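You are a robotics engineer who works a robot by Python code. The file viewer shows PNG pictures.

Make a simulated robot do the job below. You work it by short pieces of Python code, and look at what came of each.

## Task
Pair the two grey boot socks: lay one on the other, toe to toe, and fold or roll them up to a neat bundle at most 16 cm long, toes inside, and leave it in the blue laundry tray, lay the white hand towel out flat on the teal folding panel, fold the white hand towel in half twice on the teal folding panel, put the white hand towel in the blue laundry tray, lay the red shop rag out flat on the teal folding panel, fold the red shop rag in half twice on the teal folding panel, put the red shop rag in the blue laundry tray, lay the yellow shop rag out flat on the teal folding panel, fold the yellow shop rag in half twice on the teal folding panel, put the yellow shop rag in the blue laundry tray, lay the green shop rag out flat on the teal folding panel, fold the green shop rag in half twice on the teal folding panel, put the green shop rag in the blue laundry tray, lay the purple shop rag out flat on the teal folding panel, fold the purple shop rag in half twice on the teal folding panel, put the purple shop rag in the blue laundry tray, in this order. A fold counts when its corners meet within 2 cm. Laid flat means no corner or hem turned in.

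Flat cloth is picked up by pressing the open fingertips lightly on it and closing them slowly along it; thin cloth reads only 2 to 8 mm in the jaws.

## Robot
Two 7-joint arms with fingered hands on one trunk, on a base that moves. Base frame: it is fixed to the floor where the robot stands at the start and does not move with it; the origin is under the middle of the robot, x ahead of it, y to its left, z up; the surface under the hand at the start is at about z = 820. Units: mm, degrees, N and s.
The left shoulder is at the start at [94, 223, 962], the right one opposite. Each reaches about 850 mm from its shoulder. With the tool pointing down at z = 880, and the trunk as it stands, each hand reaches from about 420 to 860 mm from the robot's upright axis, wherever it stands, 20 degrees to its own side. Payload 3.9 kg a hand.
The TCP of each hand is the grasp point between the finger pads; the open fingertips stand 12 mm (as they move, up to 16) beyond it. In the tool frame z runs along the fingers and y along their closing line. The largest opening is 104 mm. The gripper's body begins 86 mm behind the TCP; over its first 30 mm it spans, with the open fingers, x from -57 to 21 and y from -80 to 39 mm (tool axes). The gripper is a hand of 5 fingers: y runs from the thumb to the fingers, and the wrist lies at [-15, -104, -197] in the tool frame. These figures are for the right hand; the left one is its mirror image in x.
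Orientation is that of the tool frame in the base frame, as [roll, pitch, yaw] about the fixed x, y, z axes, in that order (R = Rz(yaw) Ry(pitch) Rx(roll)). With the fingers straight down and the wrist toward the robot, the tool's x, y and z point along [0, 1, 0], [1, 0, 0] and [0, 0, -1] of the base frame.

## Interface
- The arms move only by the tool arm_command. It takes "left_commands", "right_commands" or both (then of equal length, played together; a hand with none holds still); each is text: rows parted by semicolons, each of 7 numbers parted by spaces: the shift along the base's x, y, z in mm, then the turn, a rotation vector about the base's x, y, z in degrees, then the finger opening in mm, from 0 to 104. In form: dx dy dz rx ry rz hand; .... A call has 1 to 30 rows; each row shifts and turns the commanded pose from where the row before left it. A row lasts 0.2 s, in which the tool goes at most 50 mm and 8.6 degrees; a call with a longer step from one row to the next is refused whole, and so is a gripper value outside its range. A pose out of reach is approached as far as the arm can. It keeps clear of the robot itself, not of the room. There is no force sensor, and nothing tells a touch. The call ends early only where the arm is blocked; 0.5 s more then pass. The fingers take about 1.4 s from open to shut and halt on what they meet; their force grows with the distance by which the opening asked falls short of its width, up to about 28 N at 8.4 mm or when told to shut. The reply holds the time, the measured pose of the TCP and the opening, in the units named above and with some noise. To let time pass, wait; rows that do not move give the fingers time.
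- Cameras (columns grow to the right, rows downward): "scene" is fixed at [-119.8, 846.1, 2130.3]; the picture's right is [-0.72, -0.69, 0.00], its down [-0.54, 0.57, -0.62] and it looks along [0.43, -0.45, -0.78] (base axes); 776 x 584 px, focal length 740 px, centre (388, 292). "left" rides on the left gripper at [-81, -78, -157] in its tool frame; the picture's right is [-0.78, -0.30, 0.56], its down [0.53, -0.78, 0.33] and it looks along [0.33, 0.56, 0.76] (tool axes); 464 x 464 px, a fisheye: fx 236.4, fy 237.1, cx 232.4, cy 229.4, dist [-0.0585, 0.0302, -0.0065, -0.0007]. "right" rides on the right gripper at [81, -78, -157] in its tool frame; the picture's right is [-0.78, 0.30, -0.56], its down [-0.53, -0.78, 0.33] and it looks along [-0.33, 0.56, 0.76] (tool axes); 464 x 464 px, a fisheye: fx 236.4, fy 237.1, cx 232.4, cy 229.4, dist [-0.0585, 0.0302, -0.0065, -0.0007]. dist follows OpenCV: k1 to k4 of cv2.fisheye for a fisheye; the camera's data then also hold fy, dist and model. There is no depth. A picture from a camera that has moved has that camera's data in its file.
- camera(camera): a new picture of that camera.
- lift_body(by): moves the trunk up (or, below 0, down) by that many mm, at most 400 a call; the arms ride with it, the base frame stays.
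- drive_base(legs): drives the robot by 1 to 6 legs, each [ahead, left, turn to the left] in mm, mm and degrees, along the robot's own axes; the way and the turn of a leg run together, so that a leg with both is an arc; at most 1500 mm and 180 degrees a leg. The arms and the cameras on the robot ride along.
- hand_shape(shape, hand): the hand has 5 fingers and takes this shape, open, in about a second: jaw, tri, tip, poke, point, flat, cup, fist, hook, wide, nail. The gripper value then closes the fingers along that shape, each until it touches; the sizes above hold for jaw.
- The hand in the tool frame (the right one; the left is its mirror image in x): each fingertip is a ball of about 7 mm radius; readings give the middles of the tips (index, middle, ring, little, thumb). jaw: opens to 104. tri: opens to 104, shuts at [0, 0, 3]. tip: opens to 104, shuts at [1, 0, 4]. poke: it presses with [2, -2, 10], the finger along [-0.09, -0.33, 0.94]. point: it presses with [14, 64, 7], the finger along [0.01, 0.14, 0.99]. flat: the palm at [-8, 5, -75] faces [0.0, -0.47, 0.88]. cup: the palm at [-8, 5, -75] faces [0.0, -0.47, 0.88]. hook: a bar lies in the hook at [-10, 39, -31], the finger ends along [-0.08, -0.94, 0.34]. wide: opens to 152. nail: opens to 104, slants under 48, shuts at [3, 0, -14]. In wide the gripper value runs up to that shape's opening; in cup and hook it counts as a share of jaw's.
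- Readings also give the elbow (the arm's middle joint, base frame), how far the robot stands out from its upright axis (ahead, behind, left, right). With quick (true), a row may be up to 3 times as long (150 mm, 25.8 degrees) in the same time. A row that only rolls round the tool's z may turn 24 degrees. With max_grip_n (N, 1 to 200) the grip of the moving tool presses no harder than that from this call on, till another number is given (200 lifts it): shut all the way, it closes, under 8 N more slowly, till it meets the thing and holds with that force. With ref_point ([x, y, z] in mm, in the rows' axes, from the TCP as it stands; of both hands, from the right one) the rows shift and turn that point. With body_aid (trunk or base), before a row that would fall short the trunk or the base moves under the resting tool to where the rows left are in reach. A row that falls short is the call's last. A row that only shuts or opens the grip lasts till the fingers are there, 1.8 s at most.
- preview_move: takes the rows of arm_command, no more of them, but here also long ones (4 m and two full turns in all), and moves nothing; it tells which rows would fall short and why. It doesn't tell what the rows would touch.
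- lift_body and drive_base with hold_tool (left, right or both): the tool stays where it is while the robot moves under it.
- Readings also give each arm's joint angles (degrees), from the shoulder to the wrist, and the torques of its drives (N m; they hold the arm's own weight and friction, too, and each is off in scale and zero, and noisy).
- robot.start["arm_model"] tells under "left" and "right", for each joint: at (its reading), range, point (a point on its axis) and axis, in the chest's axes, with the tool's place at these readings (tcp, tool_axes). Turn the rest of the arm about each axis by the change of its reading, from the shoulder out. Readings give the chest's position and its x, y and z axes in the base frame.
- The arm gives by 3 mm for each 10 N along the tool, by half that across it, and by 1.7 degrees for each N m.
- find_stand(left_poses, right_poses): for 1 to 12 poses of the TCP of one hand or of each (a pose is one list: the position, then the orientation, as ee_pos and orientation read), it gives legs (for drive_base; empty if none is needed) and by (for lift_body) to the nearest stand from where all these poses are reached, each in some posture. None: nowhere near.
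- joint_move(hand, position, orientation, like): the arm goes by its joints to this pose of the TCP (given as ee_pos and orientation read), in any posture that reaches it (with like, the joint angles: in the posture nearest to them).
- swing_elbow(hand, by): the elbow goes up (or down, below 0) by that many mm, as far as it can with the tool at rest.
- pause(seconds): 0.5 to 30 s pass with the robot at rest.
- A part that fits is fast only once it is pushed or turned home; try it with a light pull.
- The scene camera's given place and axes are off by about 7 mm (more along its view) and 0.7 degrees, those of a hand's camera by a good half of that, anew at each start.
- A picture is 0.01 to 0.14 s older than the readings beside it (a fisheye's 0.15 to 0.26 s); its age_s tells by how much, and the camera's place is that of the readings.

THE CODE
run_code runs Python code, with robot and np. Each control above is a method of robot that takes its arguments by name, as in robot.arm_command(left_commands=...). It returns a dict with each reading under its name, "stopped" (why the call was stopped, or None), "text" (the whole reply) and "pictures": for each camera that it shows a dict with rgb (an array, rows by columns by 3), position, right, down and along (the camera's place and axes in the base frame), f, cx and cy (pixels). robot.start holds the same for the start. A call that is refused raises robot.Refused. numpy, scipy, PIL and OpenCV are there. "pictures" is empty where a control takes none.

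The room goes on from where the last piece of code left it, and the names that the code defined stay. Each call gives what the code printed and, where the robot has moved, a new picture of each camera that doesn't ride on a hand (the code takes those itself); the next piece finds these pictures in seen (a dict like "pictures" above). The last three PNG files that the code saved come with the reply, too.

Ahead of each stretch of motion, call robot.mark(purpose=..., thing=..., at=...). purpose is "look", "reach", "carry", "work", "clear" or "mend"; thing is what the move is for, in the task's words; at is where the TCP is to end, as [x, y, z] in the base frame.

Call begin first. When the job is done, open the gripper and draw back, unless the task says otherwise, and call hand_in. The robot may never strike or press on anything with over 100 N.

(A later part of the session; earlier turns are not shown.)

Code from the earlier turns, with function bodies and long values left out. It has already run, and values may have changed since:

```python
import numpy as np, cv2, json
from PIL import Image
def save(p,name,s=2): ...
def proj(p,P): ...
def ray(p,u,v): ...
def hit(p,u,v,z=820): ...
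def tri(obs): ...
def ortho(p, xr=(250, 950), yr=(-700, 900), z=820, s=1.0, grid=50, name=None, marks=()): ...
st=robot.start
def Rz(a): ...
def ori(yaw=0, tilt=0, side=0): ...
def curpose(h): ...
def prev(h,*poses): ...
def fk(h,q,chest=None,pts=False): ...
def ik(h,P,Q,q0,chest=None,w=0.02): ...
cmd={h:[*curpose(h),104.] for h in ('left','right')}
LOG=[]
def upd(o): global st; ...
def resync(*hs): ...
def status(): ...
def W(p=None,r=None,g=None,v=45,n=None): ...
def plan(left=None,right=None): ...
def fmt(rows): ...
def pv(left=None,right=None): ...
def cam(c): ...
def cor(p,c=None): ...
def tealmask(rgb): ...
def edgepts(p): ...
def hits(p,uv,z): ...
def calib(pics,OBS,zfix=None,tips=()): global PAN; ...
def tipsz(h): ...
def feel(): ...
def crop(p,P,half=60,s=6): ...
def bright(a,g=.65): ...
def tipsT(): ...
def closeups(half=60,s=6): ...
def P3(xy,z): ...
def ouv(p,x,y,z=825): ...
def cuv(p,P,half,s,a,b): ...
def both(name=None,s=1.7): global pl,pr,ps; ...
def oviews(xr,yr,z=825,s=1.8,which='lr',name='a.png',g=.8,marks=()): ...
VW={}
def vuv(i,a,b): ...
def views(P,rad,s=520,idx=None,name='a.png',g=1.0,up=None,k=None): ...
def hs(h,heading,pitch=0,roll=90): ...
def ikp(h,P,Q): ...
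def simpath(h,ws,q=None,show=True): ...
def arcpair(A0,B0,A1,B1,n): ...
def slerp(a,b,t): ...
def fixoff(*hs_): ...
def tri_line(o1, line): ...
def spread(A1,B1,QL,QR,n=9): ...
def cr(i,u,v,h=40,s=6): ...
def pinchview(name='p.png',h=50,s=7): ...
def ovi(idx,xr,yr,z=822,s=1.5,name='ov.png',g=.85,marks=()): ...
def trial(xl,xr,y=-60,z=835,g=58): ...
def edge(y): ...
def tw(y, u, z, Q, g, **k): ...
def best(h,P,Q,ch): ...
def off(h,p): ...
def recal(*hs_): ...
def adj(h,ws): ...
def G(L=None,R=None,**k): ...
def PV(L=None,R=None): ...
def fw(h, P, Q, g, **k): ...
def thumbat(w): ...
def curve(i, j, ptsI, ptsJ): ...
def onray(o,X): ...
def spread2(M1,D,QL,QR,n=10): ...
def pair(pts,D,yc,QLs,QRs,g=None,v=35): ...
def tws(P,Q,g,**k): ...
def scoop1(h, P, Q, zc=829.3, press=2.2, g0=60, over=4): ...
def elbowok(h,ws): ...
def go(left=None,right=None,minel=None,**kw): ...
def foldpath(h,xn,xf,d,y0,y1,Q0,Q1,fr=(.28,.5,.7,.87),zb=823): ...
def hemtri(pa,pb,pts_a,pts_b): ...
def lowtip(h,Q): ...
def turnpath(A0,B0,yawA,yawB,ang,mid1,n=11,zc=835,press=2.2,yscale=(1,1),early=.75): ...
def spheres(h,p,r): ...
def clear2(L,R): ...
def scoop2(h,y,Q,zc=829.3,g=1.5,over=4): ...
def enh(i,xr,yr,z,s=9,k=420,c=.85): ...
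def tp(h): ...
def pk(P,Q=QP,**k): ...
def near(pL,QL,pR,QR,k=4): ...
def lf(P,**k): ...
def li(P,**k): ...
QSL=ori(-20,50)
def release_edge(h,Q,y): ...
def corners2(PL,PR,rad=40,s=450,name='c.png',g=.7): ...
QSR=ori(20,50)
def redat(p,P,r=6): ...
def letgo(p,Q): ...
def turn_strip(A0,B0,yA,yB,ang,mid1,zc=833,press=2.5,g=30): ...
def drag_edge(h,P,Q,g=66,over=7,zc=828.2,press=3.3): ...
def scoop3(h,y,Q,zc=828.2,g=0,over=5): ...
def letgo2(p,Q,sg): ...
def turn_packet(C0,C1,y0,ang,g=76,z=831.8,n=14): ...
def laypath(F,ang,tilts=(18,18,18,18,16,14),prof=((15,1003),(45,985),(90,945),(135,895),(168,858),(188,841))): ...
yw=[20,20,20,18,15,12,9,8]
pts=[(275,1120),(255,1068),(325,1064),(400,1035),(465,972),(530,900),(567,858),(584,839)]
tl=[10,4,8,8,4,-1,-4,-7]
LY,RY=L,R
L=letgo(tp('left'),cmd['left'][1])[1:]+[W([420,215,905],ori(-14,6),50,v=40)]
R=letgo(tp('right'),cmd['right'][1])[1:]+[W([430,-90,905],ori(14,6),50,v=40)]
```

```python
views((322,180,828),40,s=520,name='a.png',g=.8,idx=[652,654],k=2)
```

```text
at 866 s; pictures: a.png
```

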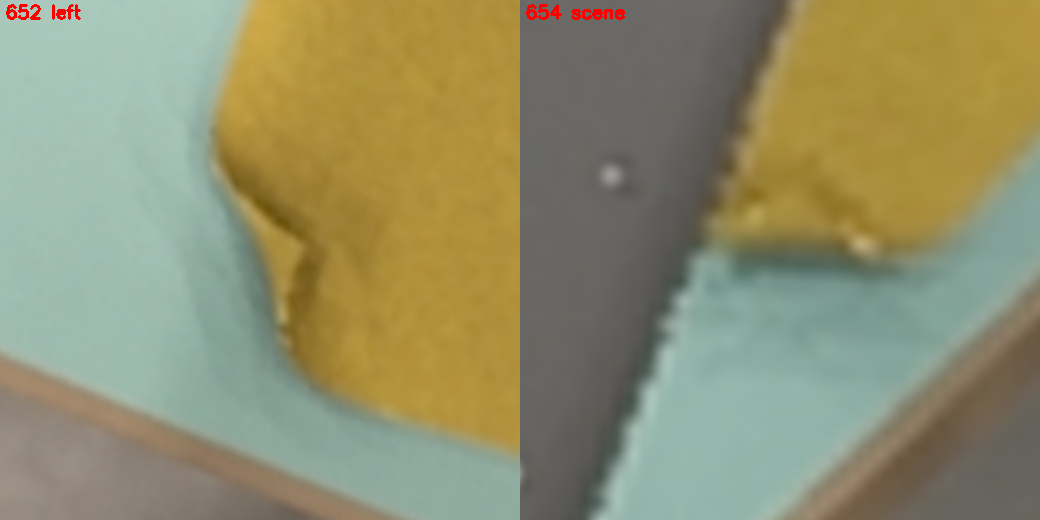

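```python
print(tri([vuv(652,305,243),vuv(654,788,168)]),tri([vuv(652,283,315),vuv(654,862,243)]))
Qd=ori(-37,-7);dg=np.array([-.79,.61]);tx=np.array([.61,.79]);T=np.array([304,194.])
def dp(s,z,**k): 
    p=T-dg*s-8.5*tx;return fw('left',[p[0],p[1],z],Qd,60,**k)
Qr=ori(8,-7)
L=[dp(66,862,v=30),dp(62,832,n=3),dp(36,831.2,n=3),dp(9,830.6,n=4),dp(9,827,n=1),W(n=1)]
R=[fw('right',[372,-72,862],Qr,60,v=30),fw('right',[371,-72,850],Qr,60,n=3),W(n=1),fw('right',[370,-72,838],Qr,60,n=1),fw('right',[370,-72,825.8],Qr,60,n=1),W(n=1)]
recal()
print(PV(L,R),clear2(L,R))
```

```text
(array([327. , 174.1, 842.1]), [0.7, 0.7]) (array([314.5, 172.2, 834.3]), [1.3, 1.3])
left maxerr 0 min elbow z 1079 min wrist z 1042 q [78, 51, -92, 124, 53, -61, 44] elbow [122.0, 545.0, 1082.0] wrist [221.0, 262.0, 1042.0]
right maxerr 0 min elbow z 1083 min wrist z 1042 q [79, 48, -92, 116, 48, -70, 67] elbow [130.0, -372.0, 1083.0] wrist [257.0, -101.0, 1042.0]
every row is in reach (90, 3)
at 866 s; pictures: scene
```

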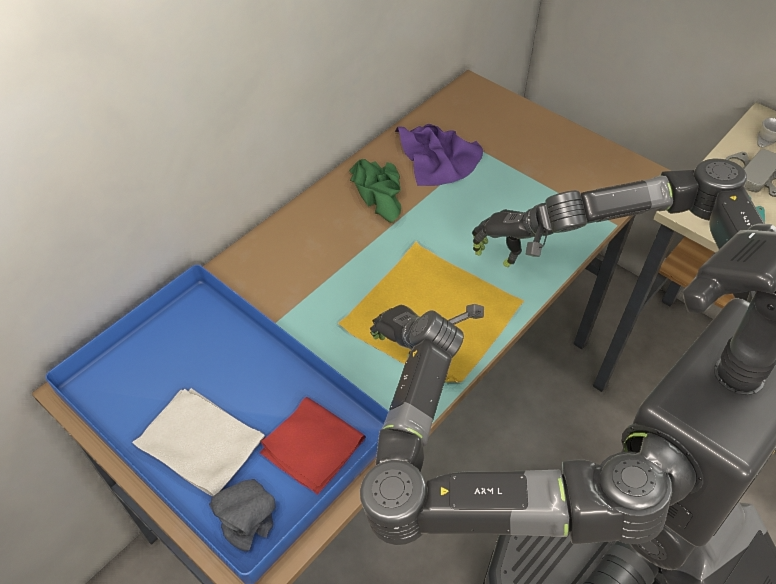

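```python
robot.mark(purpose='mend',thing='yellow shop rag',at=list(L[-2]['p']))
R=[fw('right',[371,-72,858],Qr,60,v=30),fw('right',[370,-72,825.8],Qr,60,n=4)]
G(L,R,quiet=True);both('b.png');feel()
corners2((310,188,826),(348,-90,824),rad=45,name='a.png')
```

```text
left cmdz 833.4 z 836.8 tips [821.8 821.7 825.7 836.9 831. ] gap 58.4 tq [11.01, 0.92, 5.31, 2.26, -0.34, 0.45, 0.04]
right cmdz 833.2 z 837.1 tips [820.9 822.1 826.1 837.6 831.4] gap 59.6 tq [8.45, 1.79, 4.62, 0.59, 0.11, -0.02, -0.02]
at 869 s; pictures: scene, b.png, a.png
```

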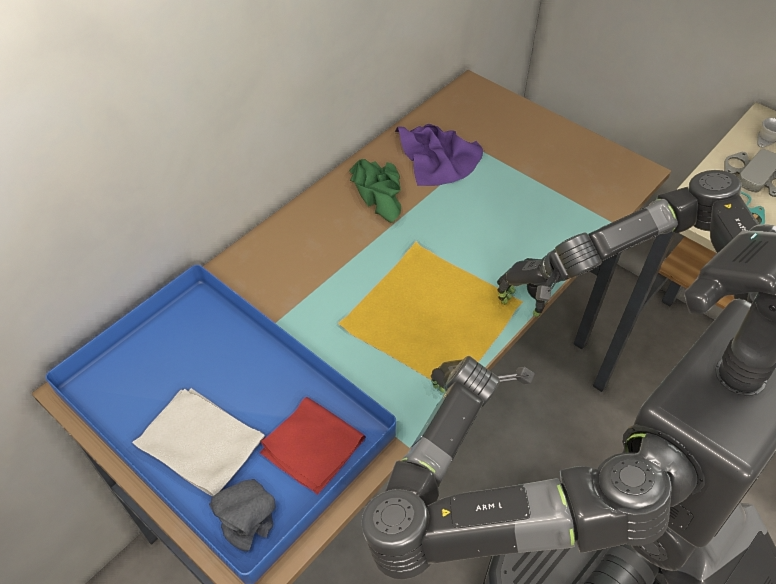

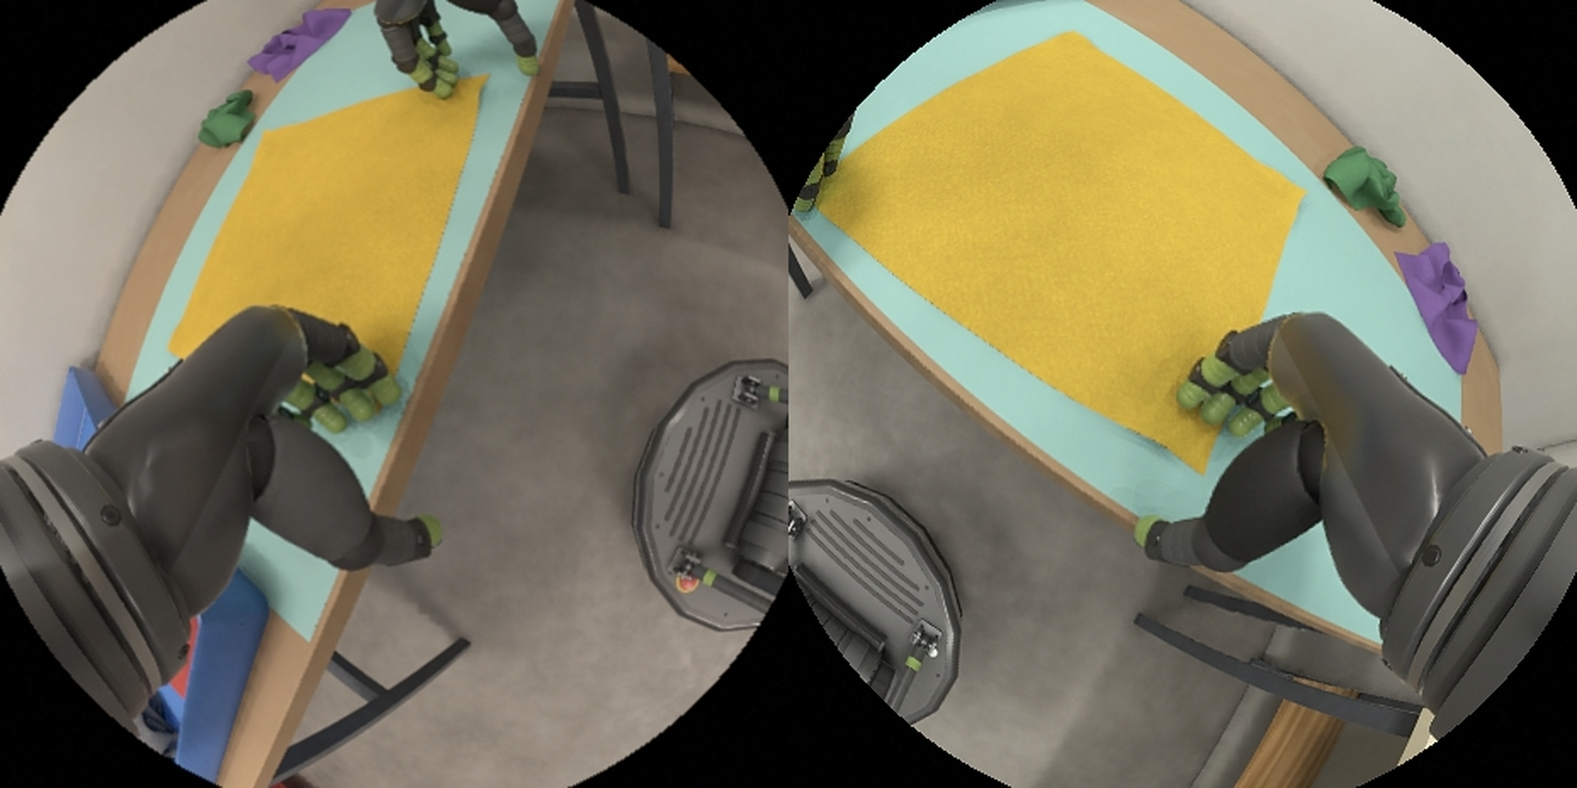

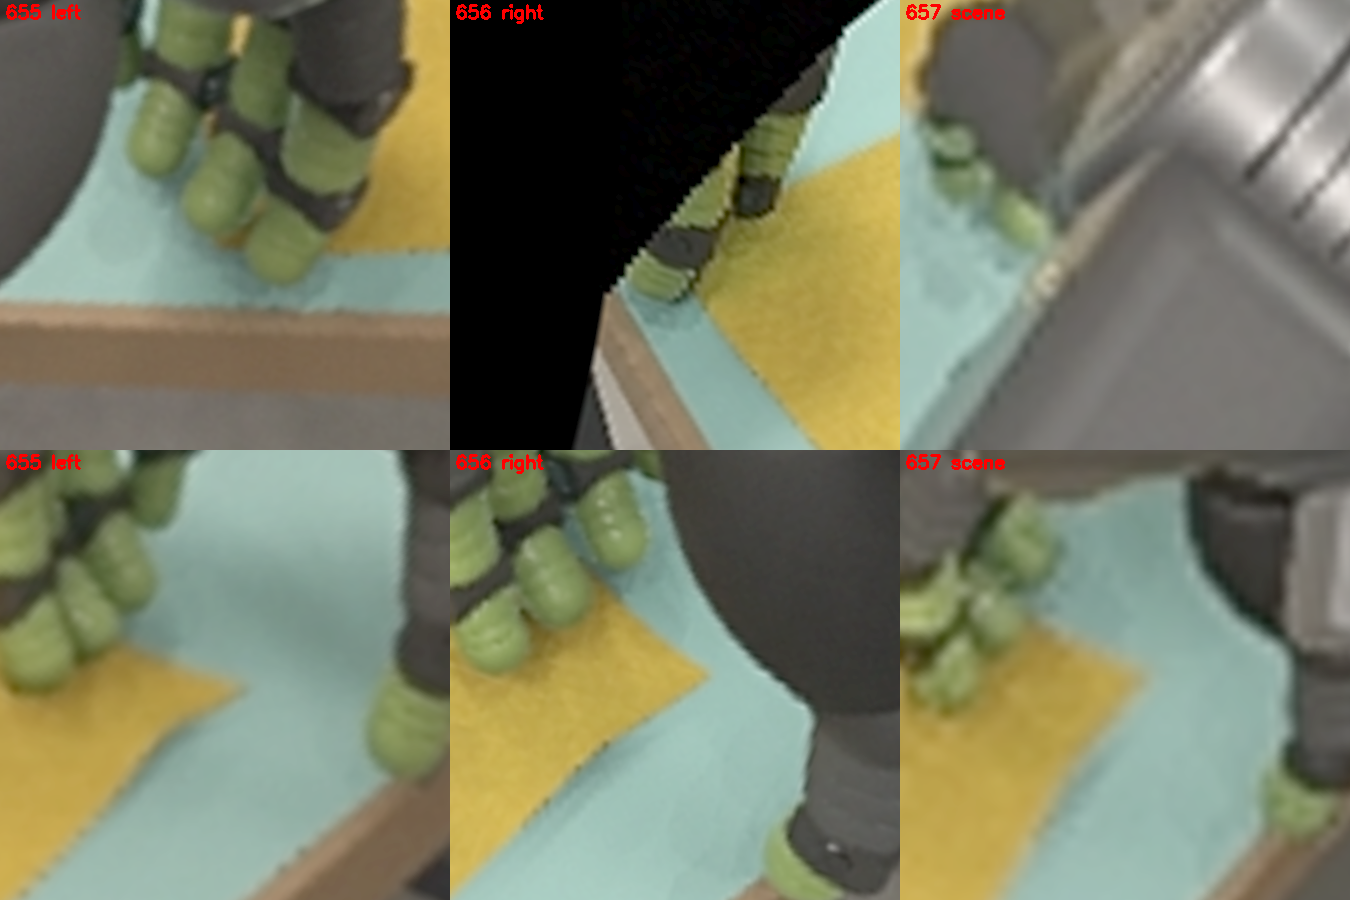

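```python
robot.mark(purpose='work',thing='yellow shop rag',at=[307,-79,834])
G([W(n=1)],[fw('right',[344,-76.5,825.8],ori(2.7,-7),60,n=3),W(n=3)],quiet=True)
both();oviews((270,660),(-130,260),z=823,s=1.35,which='lrs',name='c.png',g=.9)
yL,yR=172,-76
robot.mark(purpose='reach',thing='yellow shop rag',at=[295,180,822])
L=[dp(9,846,n=2),fw('left',[edge(yL)+29,yL,866],ori(-28,22),64,n=4),fw('left',[edge(yL)+30,yL,856],QSL,66,n=4)]
R=[fw('right',[344,-76.5,844],ori(2.7,-6),60,n=2),fw('right',[edge(yR)+33,yR,858],ori(11,22),64,n=4),fw('right',[edge(yR)+31,yR,853],QSR,66,n=4)]
print(PV(L,R),clear2(L,R))
G(L,R,quiet=True);upd(robot.pause(seconds=1));both('b.png');recal()
corners2((310,185,828),(320,-92,824),rad=45,name='a.png')
```

```text
left maxerr 0 min elbow z 953 min wrist z 873 q [32, 51, -83, 124, -60, -57, 103] elbow [14.0, 550.0, 953.0] wrist [91.0, 268.0, 873.0]
right maxerr 0 min elbow z 1020 min wrist z 871 q [47, 62, -99, 122, -64, -56, 120] elbow [17.0, -421.0, 1020.0] wrist [104.0, -172.0, 871.0]
every row is in reach (125, 1)
at 875 s; pictures: scene, c.png, b.png, a.png
```

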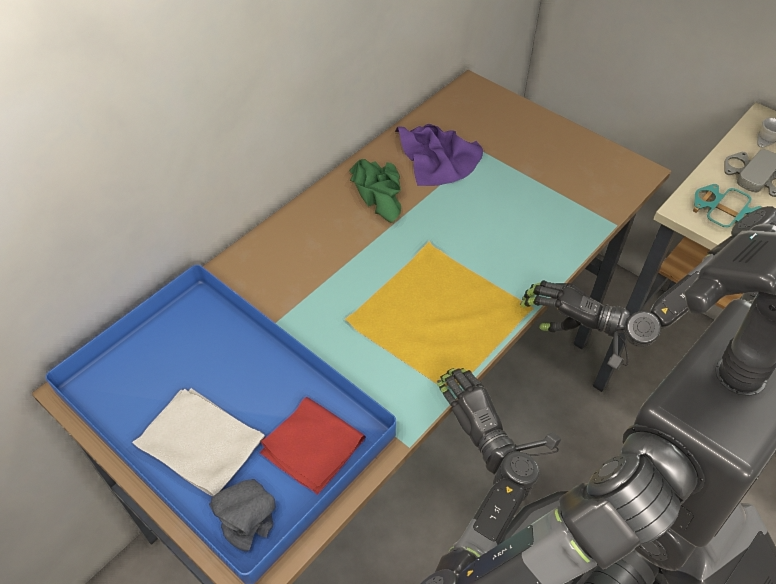

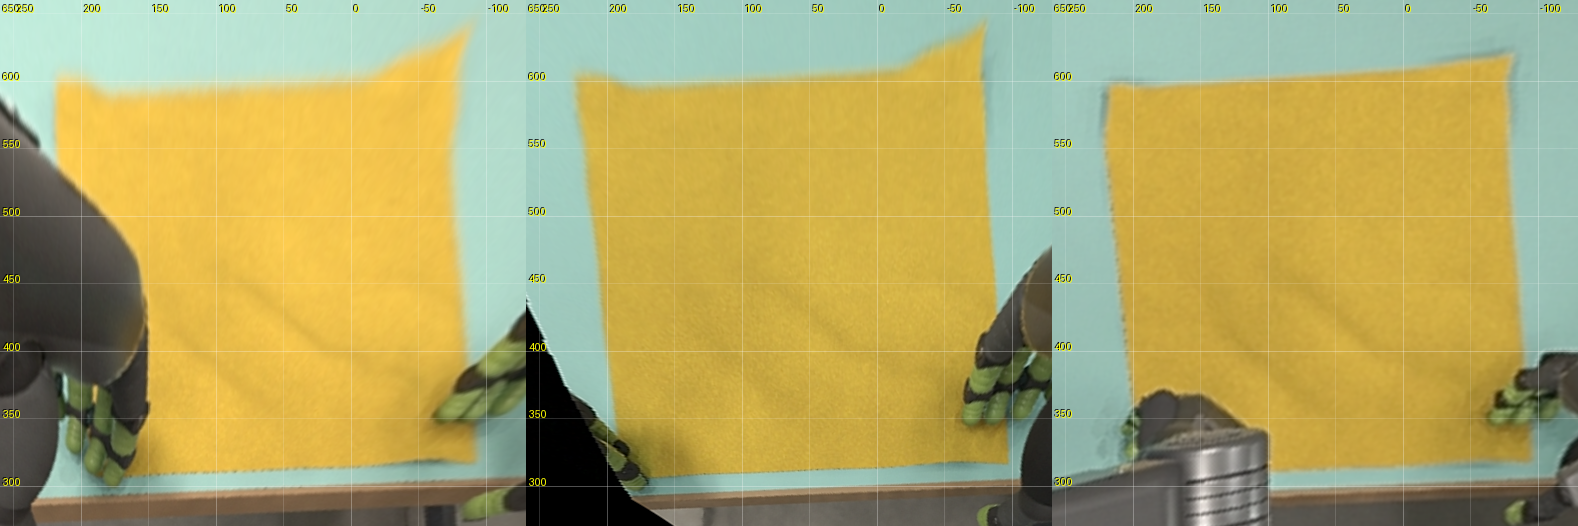

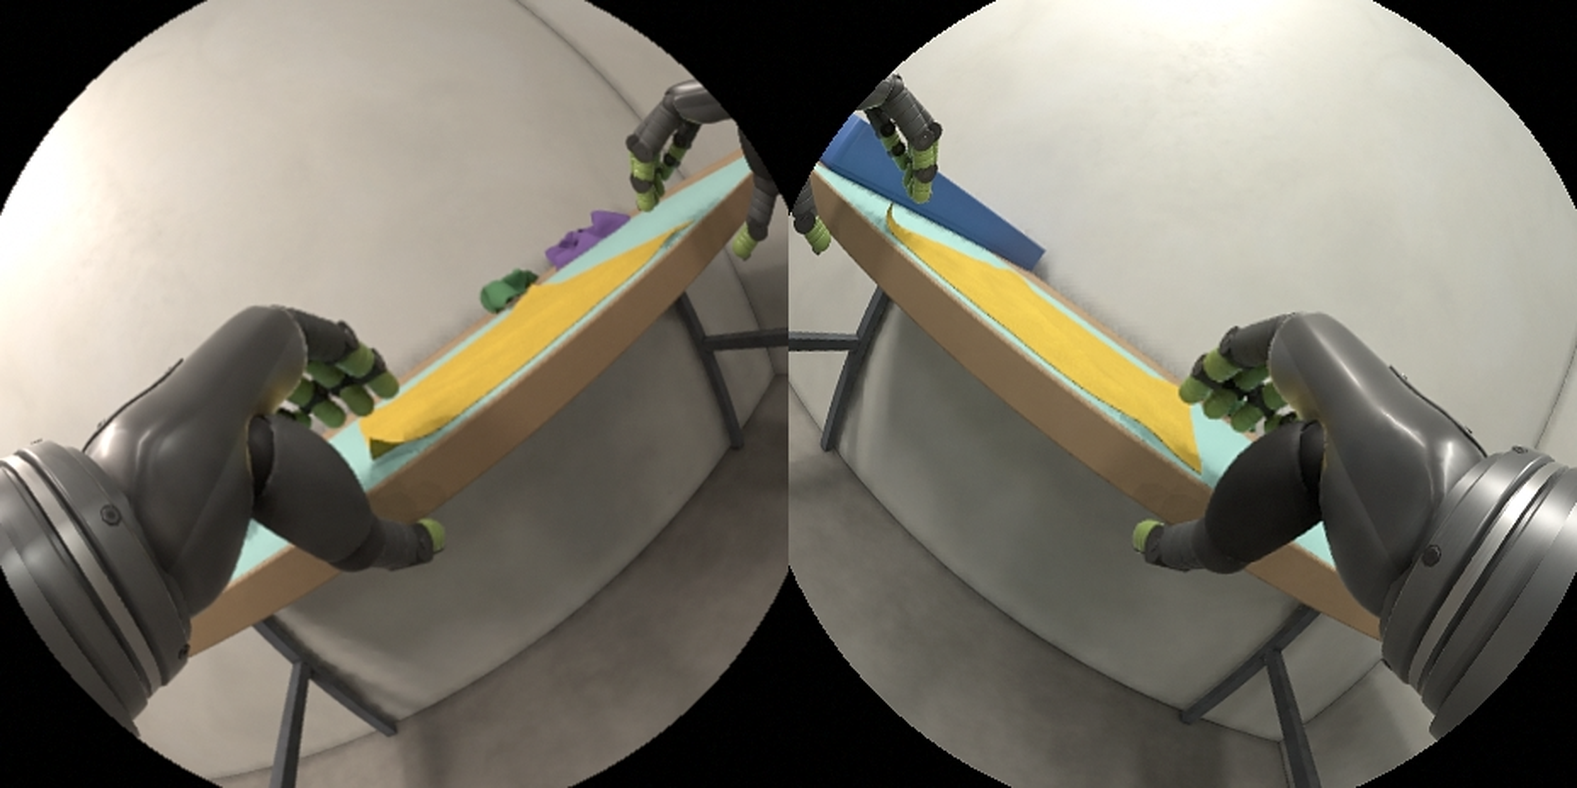

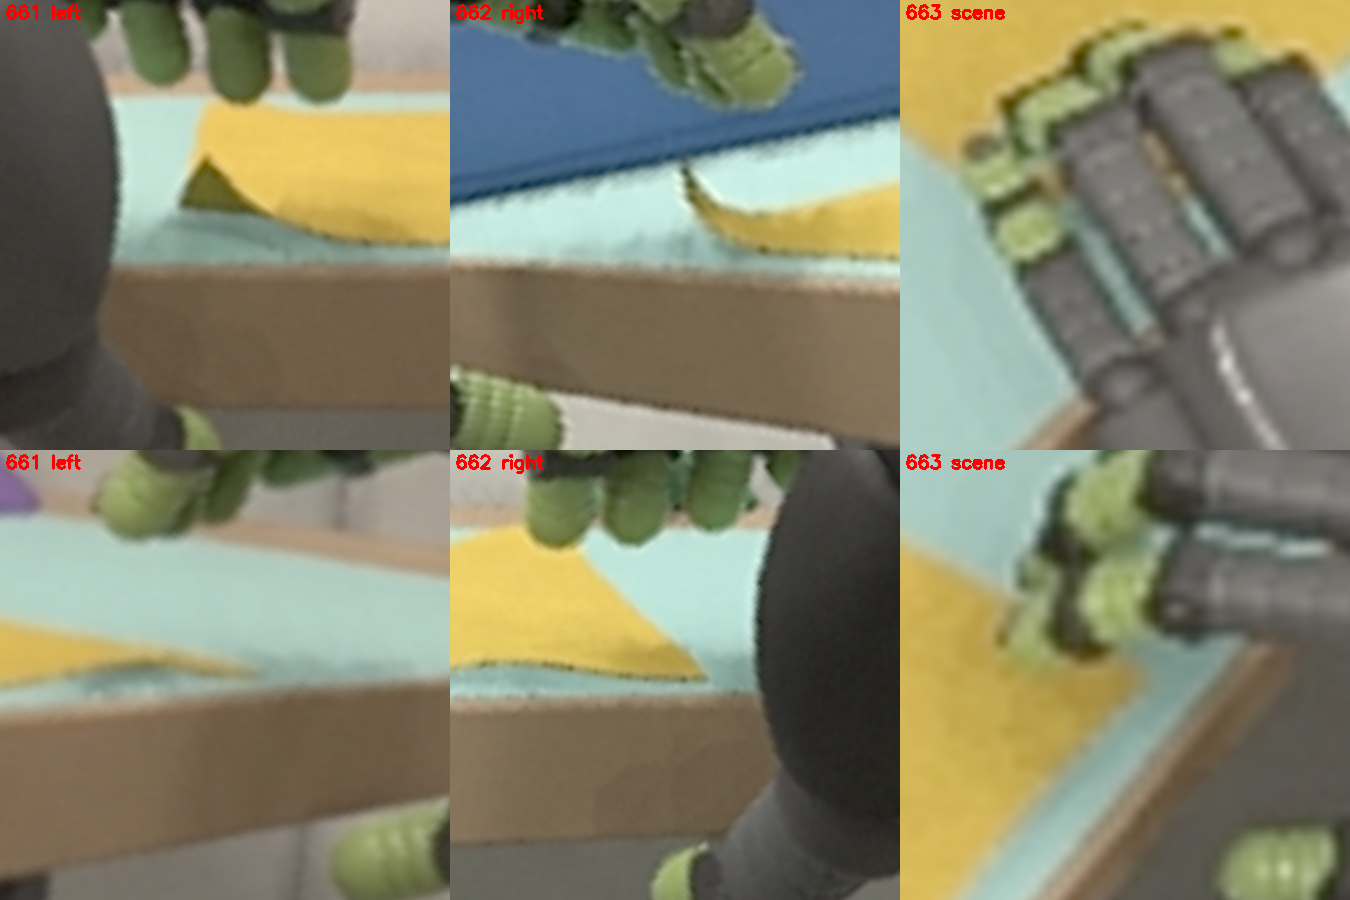

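```python
views((310,185,828),45,s=450,name='a.png',g=.7,k=3)
print('NL tip',tri([vuv(661,207,157),vuv(662,683,163)]))
views((320,-92,824),45,s=450,name='a.png',g=.7,k=3)
print('NR tip',tri([vuv(661,258,674),vuv(662,707,679),vuv(663,1146,680)]))
idx=[658,659,660]
views((598,220,826),40,s=450,name='a.png',g=.8,k=3,idx=idx);a=np.array(Image.open('a.png'));VWa={i:VW[i] for i in idx}
views((615,-78,828),40,s=450,name='a.png',g=.8,k=3,idx=idx);Image.fromarray(np.vstack([a,np.array(Image.open('a.png'))])).save('a.png')
oviews((270,660),(-130,260),z=823,s=2,which='s',name='c.png',g=.9)
```

```text
NL tip (array([317.3, 189.1, 840. ]), [0.6, 0.6])
NR tip (array([315.8, -96.5, 823.8]), [1.1, 1.4, 2.2])
at 875 s; pictures: a.png, c.png
```

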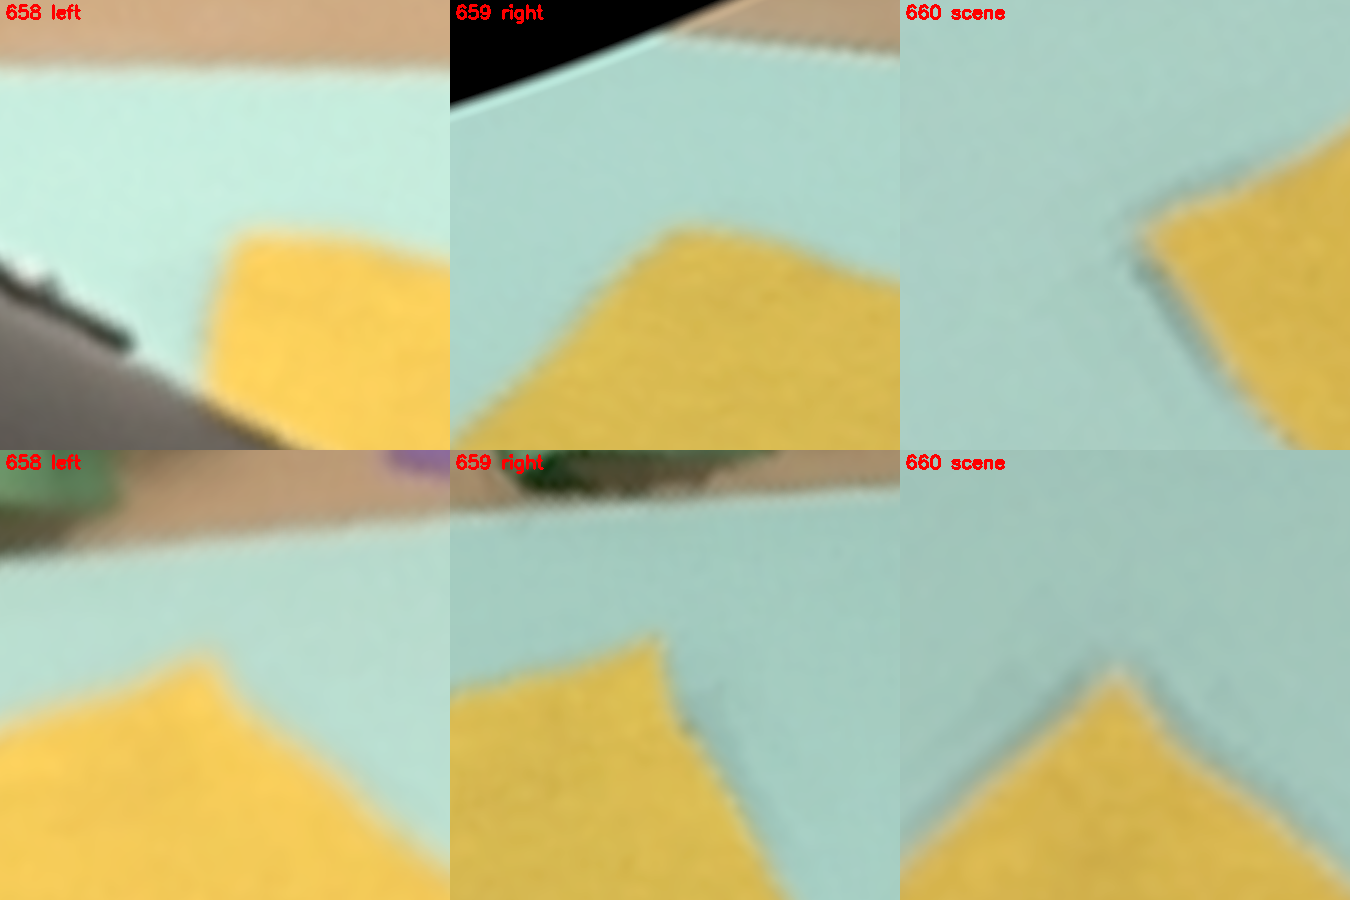

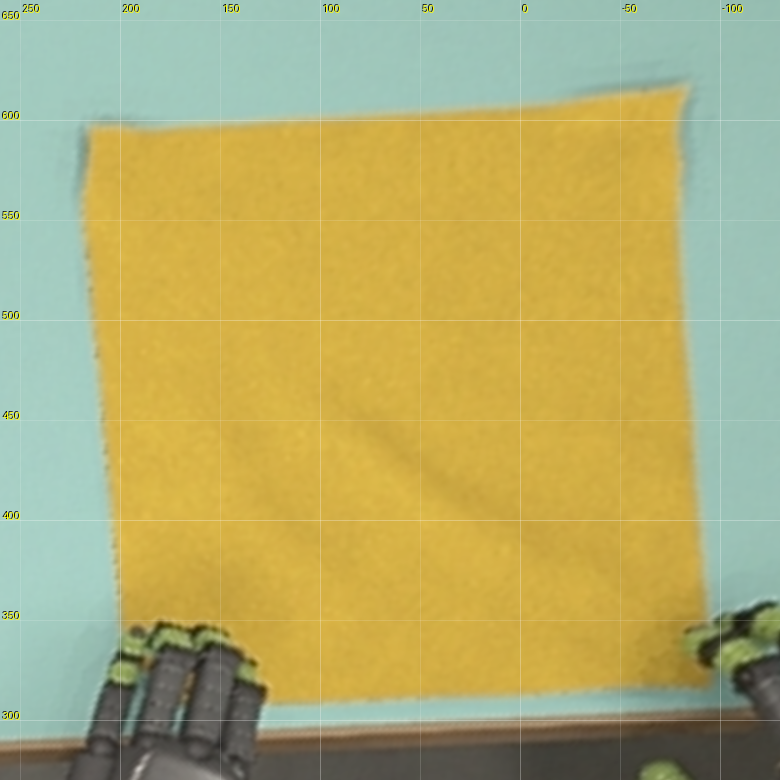

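```python
upd(robot.pause(seconds=4));both()
views((312,188,830),30,s=450,name='a.png',g=.7,k=2,idx=[661,662,len(LOG)-3,len(LOG)-2])
views((598,220,826),40,s=450,name='x.png',g=.8,k=3,idx=idx);print('FL',tri([vuv(658,238,237),vuv(659,670,235),vuv(660,1138,235)]))
views((615,-78,828),40,s=450,name='x.png',g=.8,k=3,idx=idx);print('FR',tri([vuv(658,207,655),vuv(659,660,636),vuv(660,1118,668)]))
views((312,188,830),30,s=450,name='a.png',g=.7,k=2,idx=[661,662,len(LOG)-3,len(LOG)-2])
import os;os.remove('x.png')
```

```text
FL (array([595. , 218.4, 825.2]), [1.1, 0.8, 0.5])
FR (array([614.1, -74.3, 834. ]), [1.7, 2.1, 0.6])
at 879 s; pictures: scene, a.png
```

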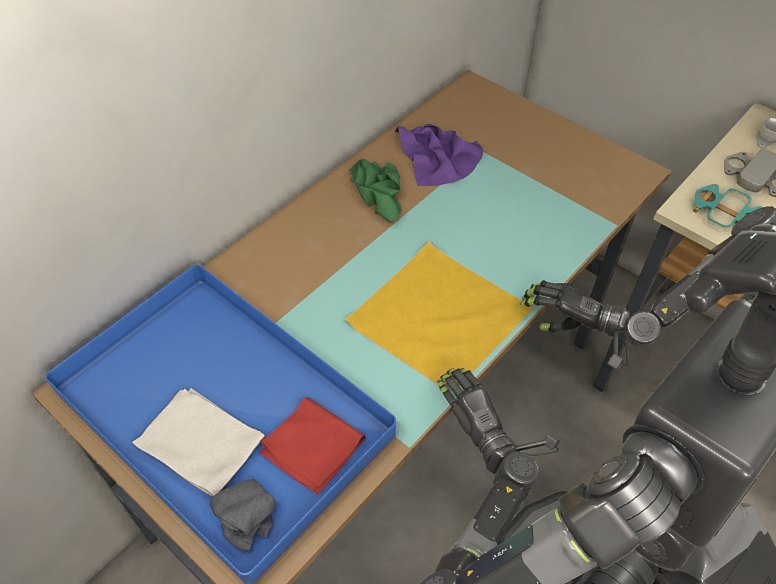

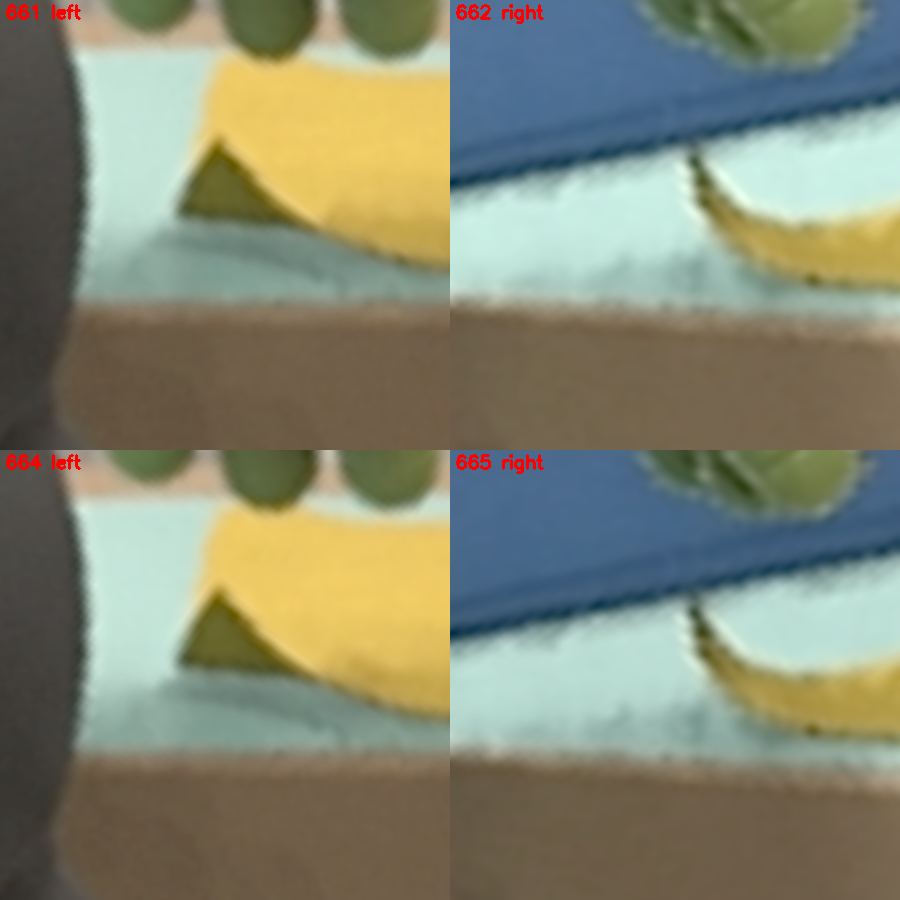

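```python
T=np.array([305,195.]);dg=np.array([-.74,.67]);tx=np.array([.34,.94])
def dp(s,z,**k): 
    p=T-dg*s-8.5*tx;return fw('left',[p[0],p[1],z],QSL,66,**k)
robot.mark(purpose='mend',thing='yellow shop rag',at=list(dp(17,824)['p']))
L=[dp(38,845,n=2),dp(38,831.5,n=2),dp(17,830.5,n=3),dp(17,823,n=2)]
print(PV(L,None))
G(L,None,quiet=True);upd(robot.pause(seconds=5));both();feel();i0=len(LOG)-3
G([dp(17,835,n=2),fw('left',[edge(176)+31,176,853],QSL,66,n=2)],None,quiet=True);both()
views((312,188,830),30,s=450,name='a.png',g=.7,k=2,idx=[i0,i0+1,len(LOG)-3,len(LOG)-2])
```

```text
left maxerr 0 min elbow z 941 min wrist z 842 q [30, 51, -85, 119, -65, -57, 108] elbow [8.0, 546.0, 945.0] wrist [87.0, 272.0, 842.0]
every row is in reach
left cmdz 795.7 z 798.2 tips [820.6 819.4 822.9 831.6 757.4] gap 65.2 tq [5.21, 5.03, 2.3, 3.37, 0.15, 0.25, -0.1]
right cmdz 823.7 z 823.3 tips [845.  844.6 847.7 855.4 783.6] gap 63.1 tq [6.71, 6.2, 5.5, 4.2, -0.93, -0.76, -0.08]
at 887 s; pictures: scene, a.png
```

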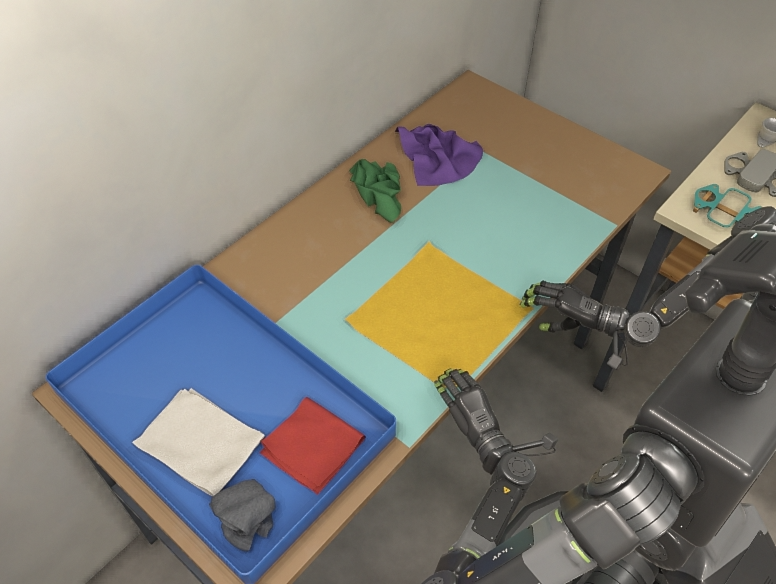

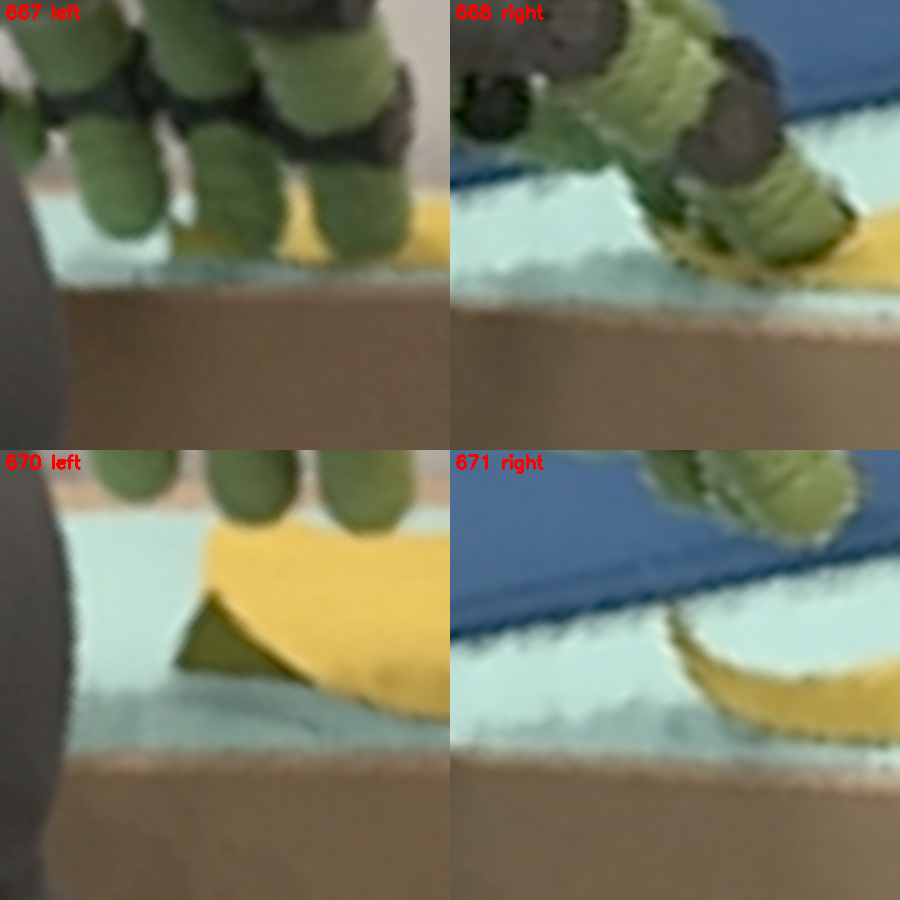

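```python
upd(robot.pause(seconds=1));recal()
oviews((270,660),(-130,260),z=823,s=2,which='s',name='a.png',g=.9)
yL,yR=180,-76
robot.mark(purpose='work',thing='yellow shop rag',at=[270,186,800])
L=drag_edge('left',(329.5,yL),QSL,over=6.5);R=drag_edge('right',(341,yR),QSR,over=6.5)
print(PV(L,R))
G(L,R,quiet=True);both('b.png');feel()
corners2((edge(yL),yL,822),(edge(yR),yR,822))
```

```text
left maxerr 0 min elbow z 948 min wrist z 845 q [28, 52, -85, 122, -67, -58, 108] elbow [-3.0, 552.0, 948.0] wrist [68.0, 276.0, 845.0]
right maxerr 0 min elbow z 1005 min wrist z 845 q [41, 61, -99, 120, -70, -59, 122] elbow [6.0, -419.0, 1005.0] wrist [79.0, -172.0, 845.0]
every row is in reach
left cmdz 798.4 z 800.1 tips [821.5 821.3 824.6 833.4 759.6] gap 65.5 tq [6.58, 5.52, 3.8, 5.26, -0.81, -0.13, 0.06]
right cmdz 798.1 z 799.4 tips [821.8 821.1 823.8 831.5 759.7] gap 64.8 tq [4.65, 6.82, 4.01, 3.69, -0.55, -0.26, -0.01]
at 891 s; pictures: scene, a.png, b.png, c.png
```

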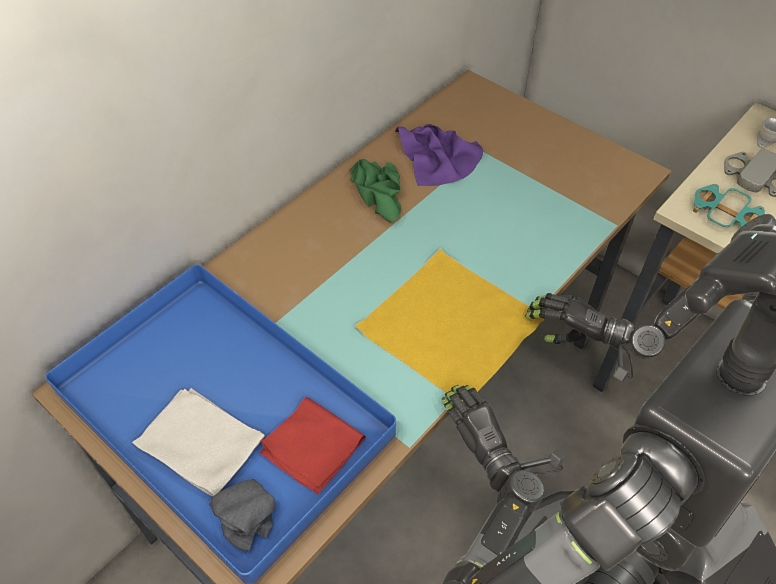

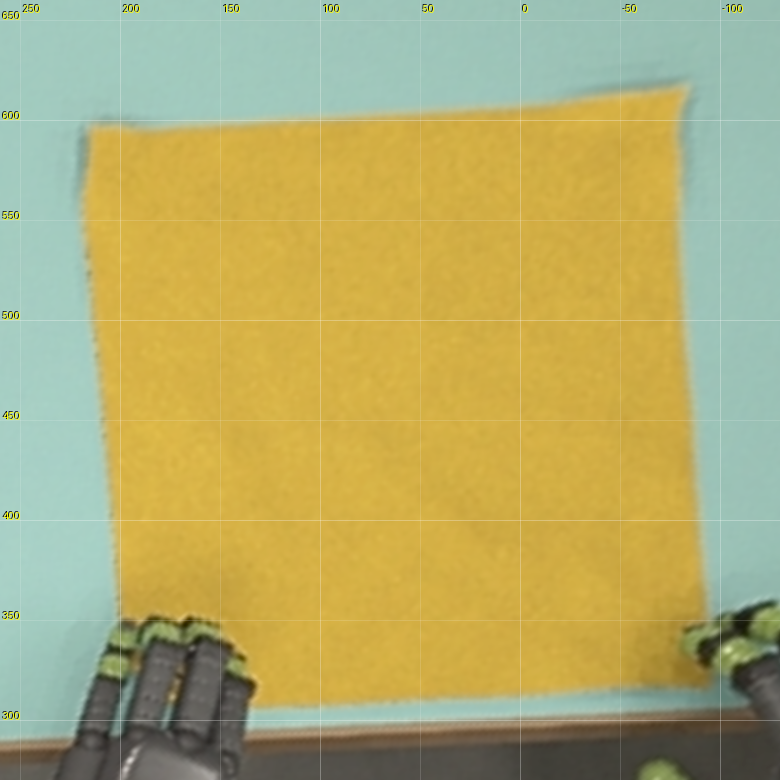

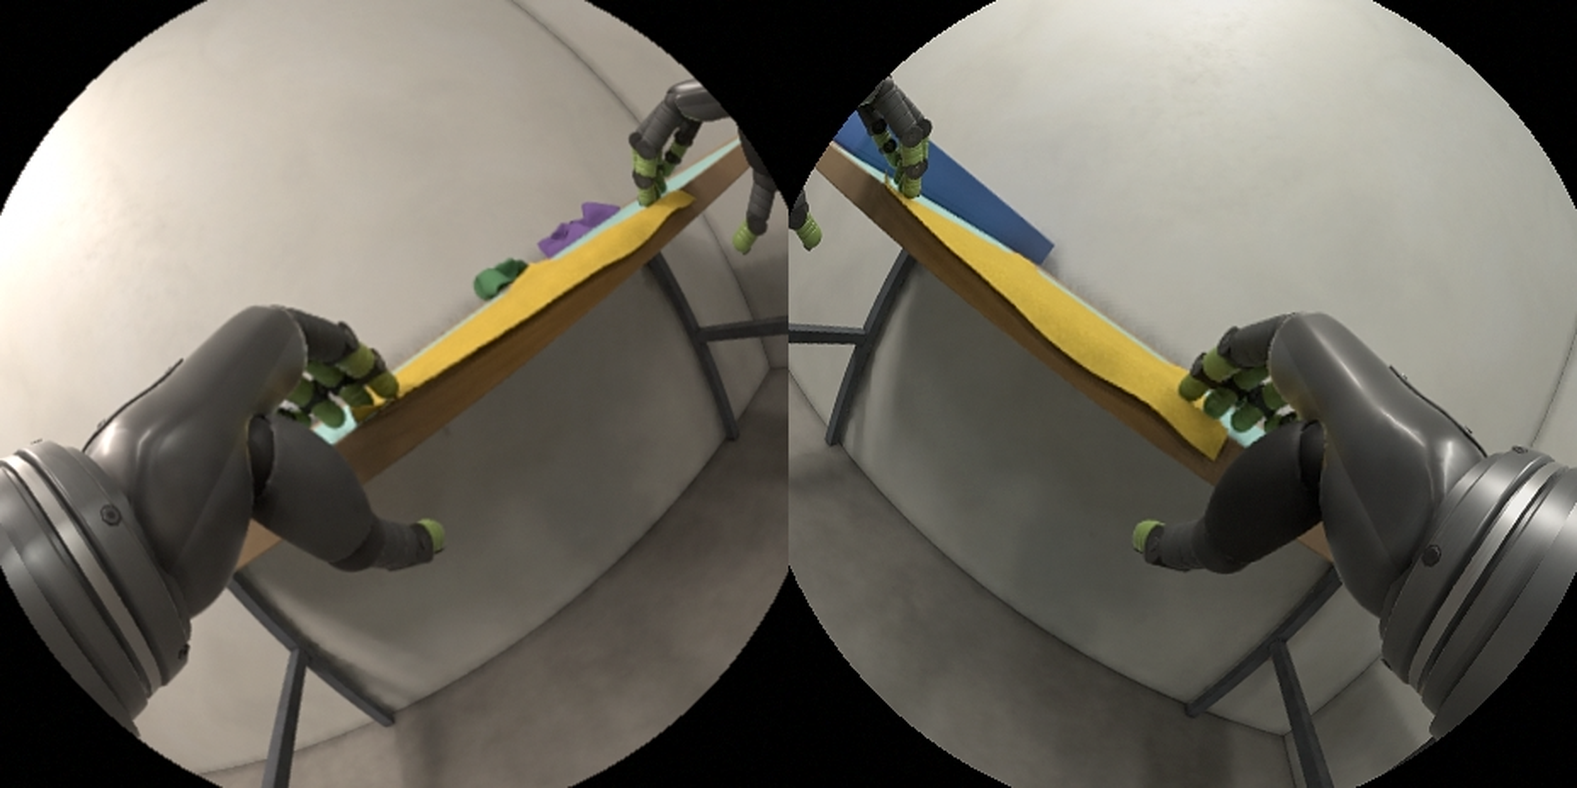

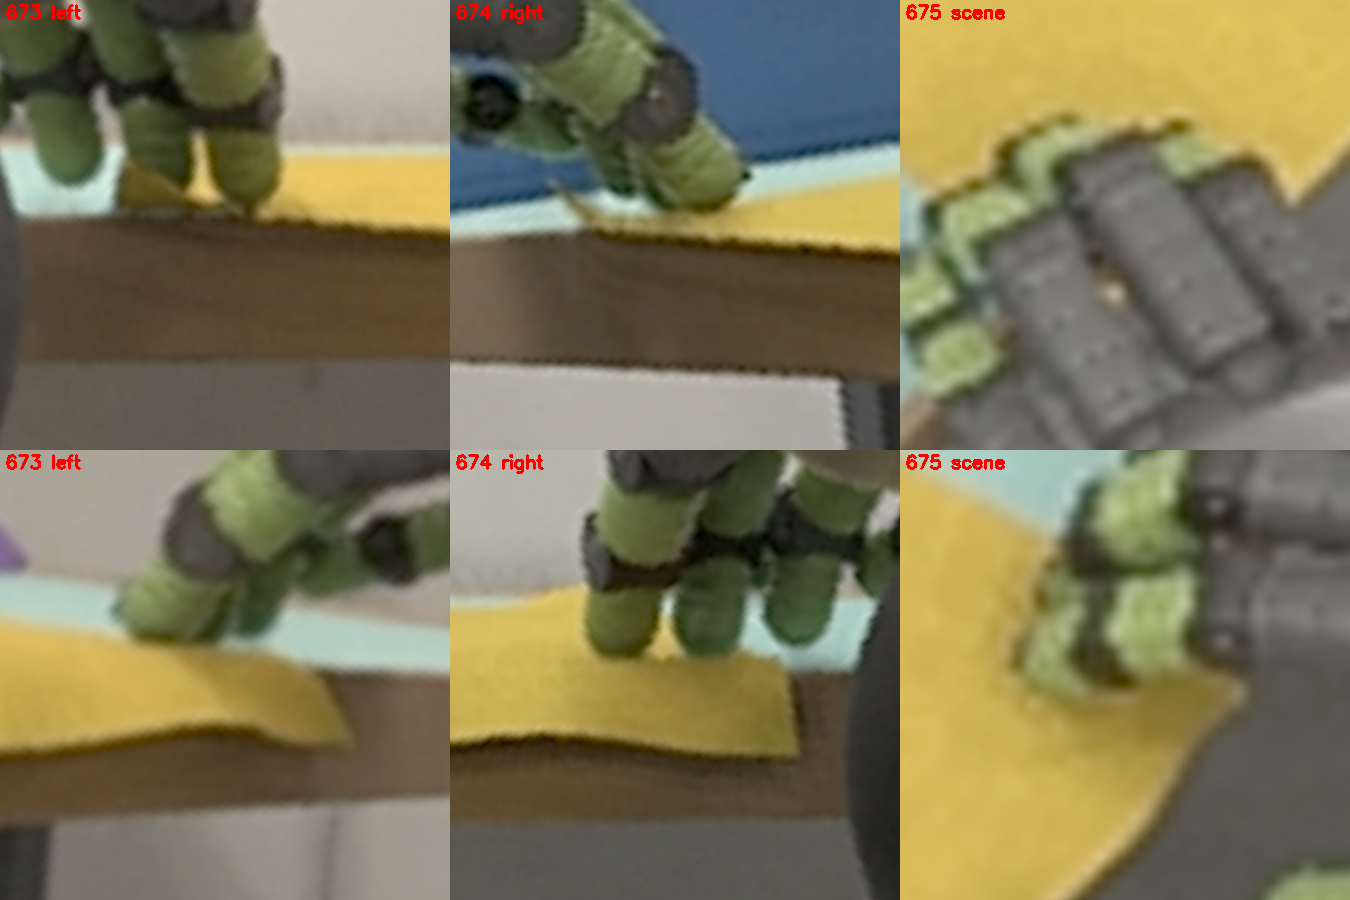

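```python
print('tip',tri([vuv(673,350,745),vuv(674,797,755),vuv(675,1243,700)]),edge(-95))
curve(674,673,[(750,757),(700,750),(650,740),(600,737),(550,738),(500,742)],[(350,745),(290,742),(250,728),(200,727),(150,732),(80,745),(0,752)])
print(tipsz('right').round(1),edge(-76))
def scoop4(h,y,Q,zc=828.2,over=6.5,cl=9.5):
    xe=edge(y);u=Q.apply([0,1,0])
    X=lambda g: xe-cl+(g+14)*u[0]
    return [fw(h,[xe+over,y,zc+2.2],Q,66,n=1),fw(h,[X(36),y,zc+2.5],Q,36,n=3),fw(h,[X(15),y,zc+2.5],Q,15,n=2),fw(h,[xe,y,zc+6.5],Q,0,n=2),W(n=3)]
print([thumbat(w) for w in scoop4('right',yR,QSR)[:4]])
```

```text
tip (array([284.7, -94.6, 810.5]), [1.2, 1.2, 1.2]) 301.465
(750, 757) [  3. 752.] (array([379.8, -98.7, 795.2]), [0.7, 0.7])
(700, 750) [ 20. 750.] (array([360.2, -84.9, 799.3]), [0.0, 0.0])
(650, 740) [287. 741.] (array([280.9, -71.1, 813.1]), [0.0, 0.0])
(600, 737) [278. 738.] (array([276.4, -63.1, 814.2]), [0.0, 0.0])
(550, 738) [282. 739.] (array([269.7, -55.7, 815. ]), [0.0, 0.0])
(500, 742) [315. 743.] (array([258. , -49.3, 816.1]), [0.0, 0.0])
[[ 304.9  -66.5  828.8]
 [ 311.   -82.8  828.1]
 [ 313.5  -99.7  830.8]
 [ 310.7 -116.3  838.5]
 [ 257.6  -91.   766.7]] 300.572
[array([257.7, -91.3, 769.3]), array([290. , -84.7, 792.6]), array([290. , -80.1, 808.7]), array([291. , -76.8, 824.2])]
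at 891 s; pictures: none, as the robot has not moved
```

```python
robot.mark(purpose='work',thing='yellow shop rag',at=[290,182,855])
L=scoop4('left',yL,QSL,cl=10);R=scoop4('right',yR,QSR,cl=10)
G(L,R,quiet=True);print(st['left_fingertips'],st['right_fingertips'])
G([W(L[3]['p']+[8,0,24],QSL,0,n=2)],[W(R[3]['p']+[8,0,24],QSR,0,n=2)],quiet=True);both('b.png');print(st['left_fingertips'],st['right_fingertips'])
corners2(tp('left'),tp('right'))
oviews((270,660),(-130,260),z=823,s=2,which='s',name='a.png',g=.9)
```

```text
[[-6.7, 2.6, 4.7], [10.8, 2.7, 5.2], [27.0, 0.2, -0.2], [42.2, 2.7, -12.1], [-0.4, -11.8, 3.5]] [[5.4, 0.8, 3.7], [-10.6, 0.7, 3.1], [-27.1, -0.5, -0.2], [-42.9, 2.2, -11.7], [-0.3, -11.4, 3.4]]
[[-7.7, 1.8, 4.0], [10.9, 0.7, 5.4], [27.4, -0.7, 1.0], [42.2, 2.7, -12.1], [0.7, -9.4, 3.2]] [[6.6, 0.7, 3.8], [-10.6, 0.7, 3.1], [-27.1, -0.5, -0.2], [-43.2, 0.7, -11.3], [-0.3, -11.4, 3.4]]
at 895 s; pictures: scene, b.png, c.png, a.png
```

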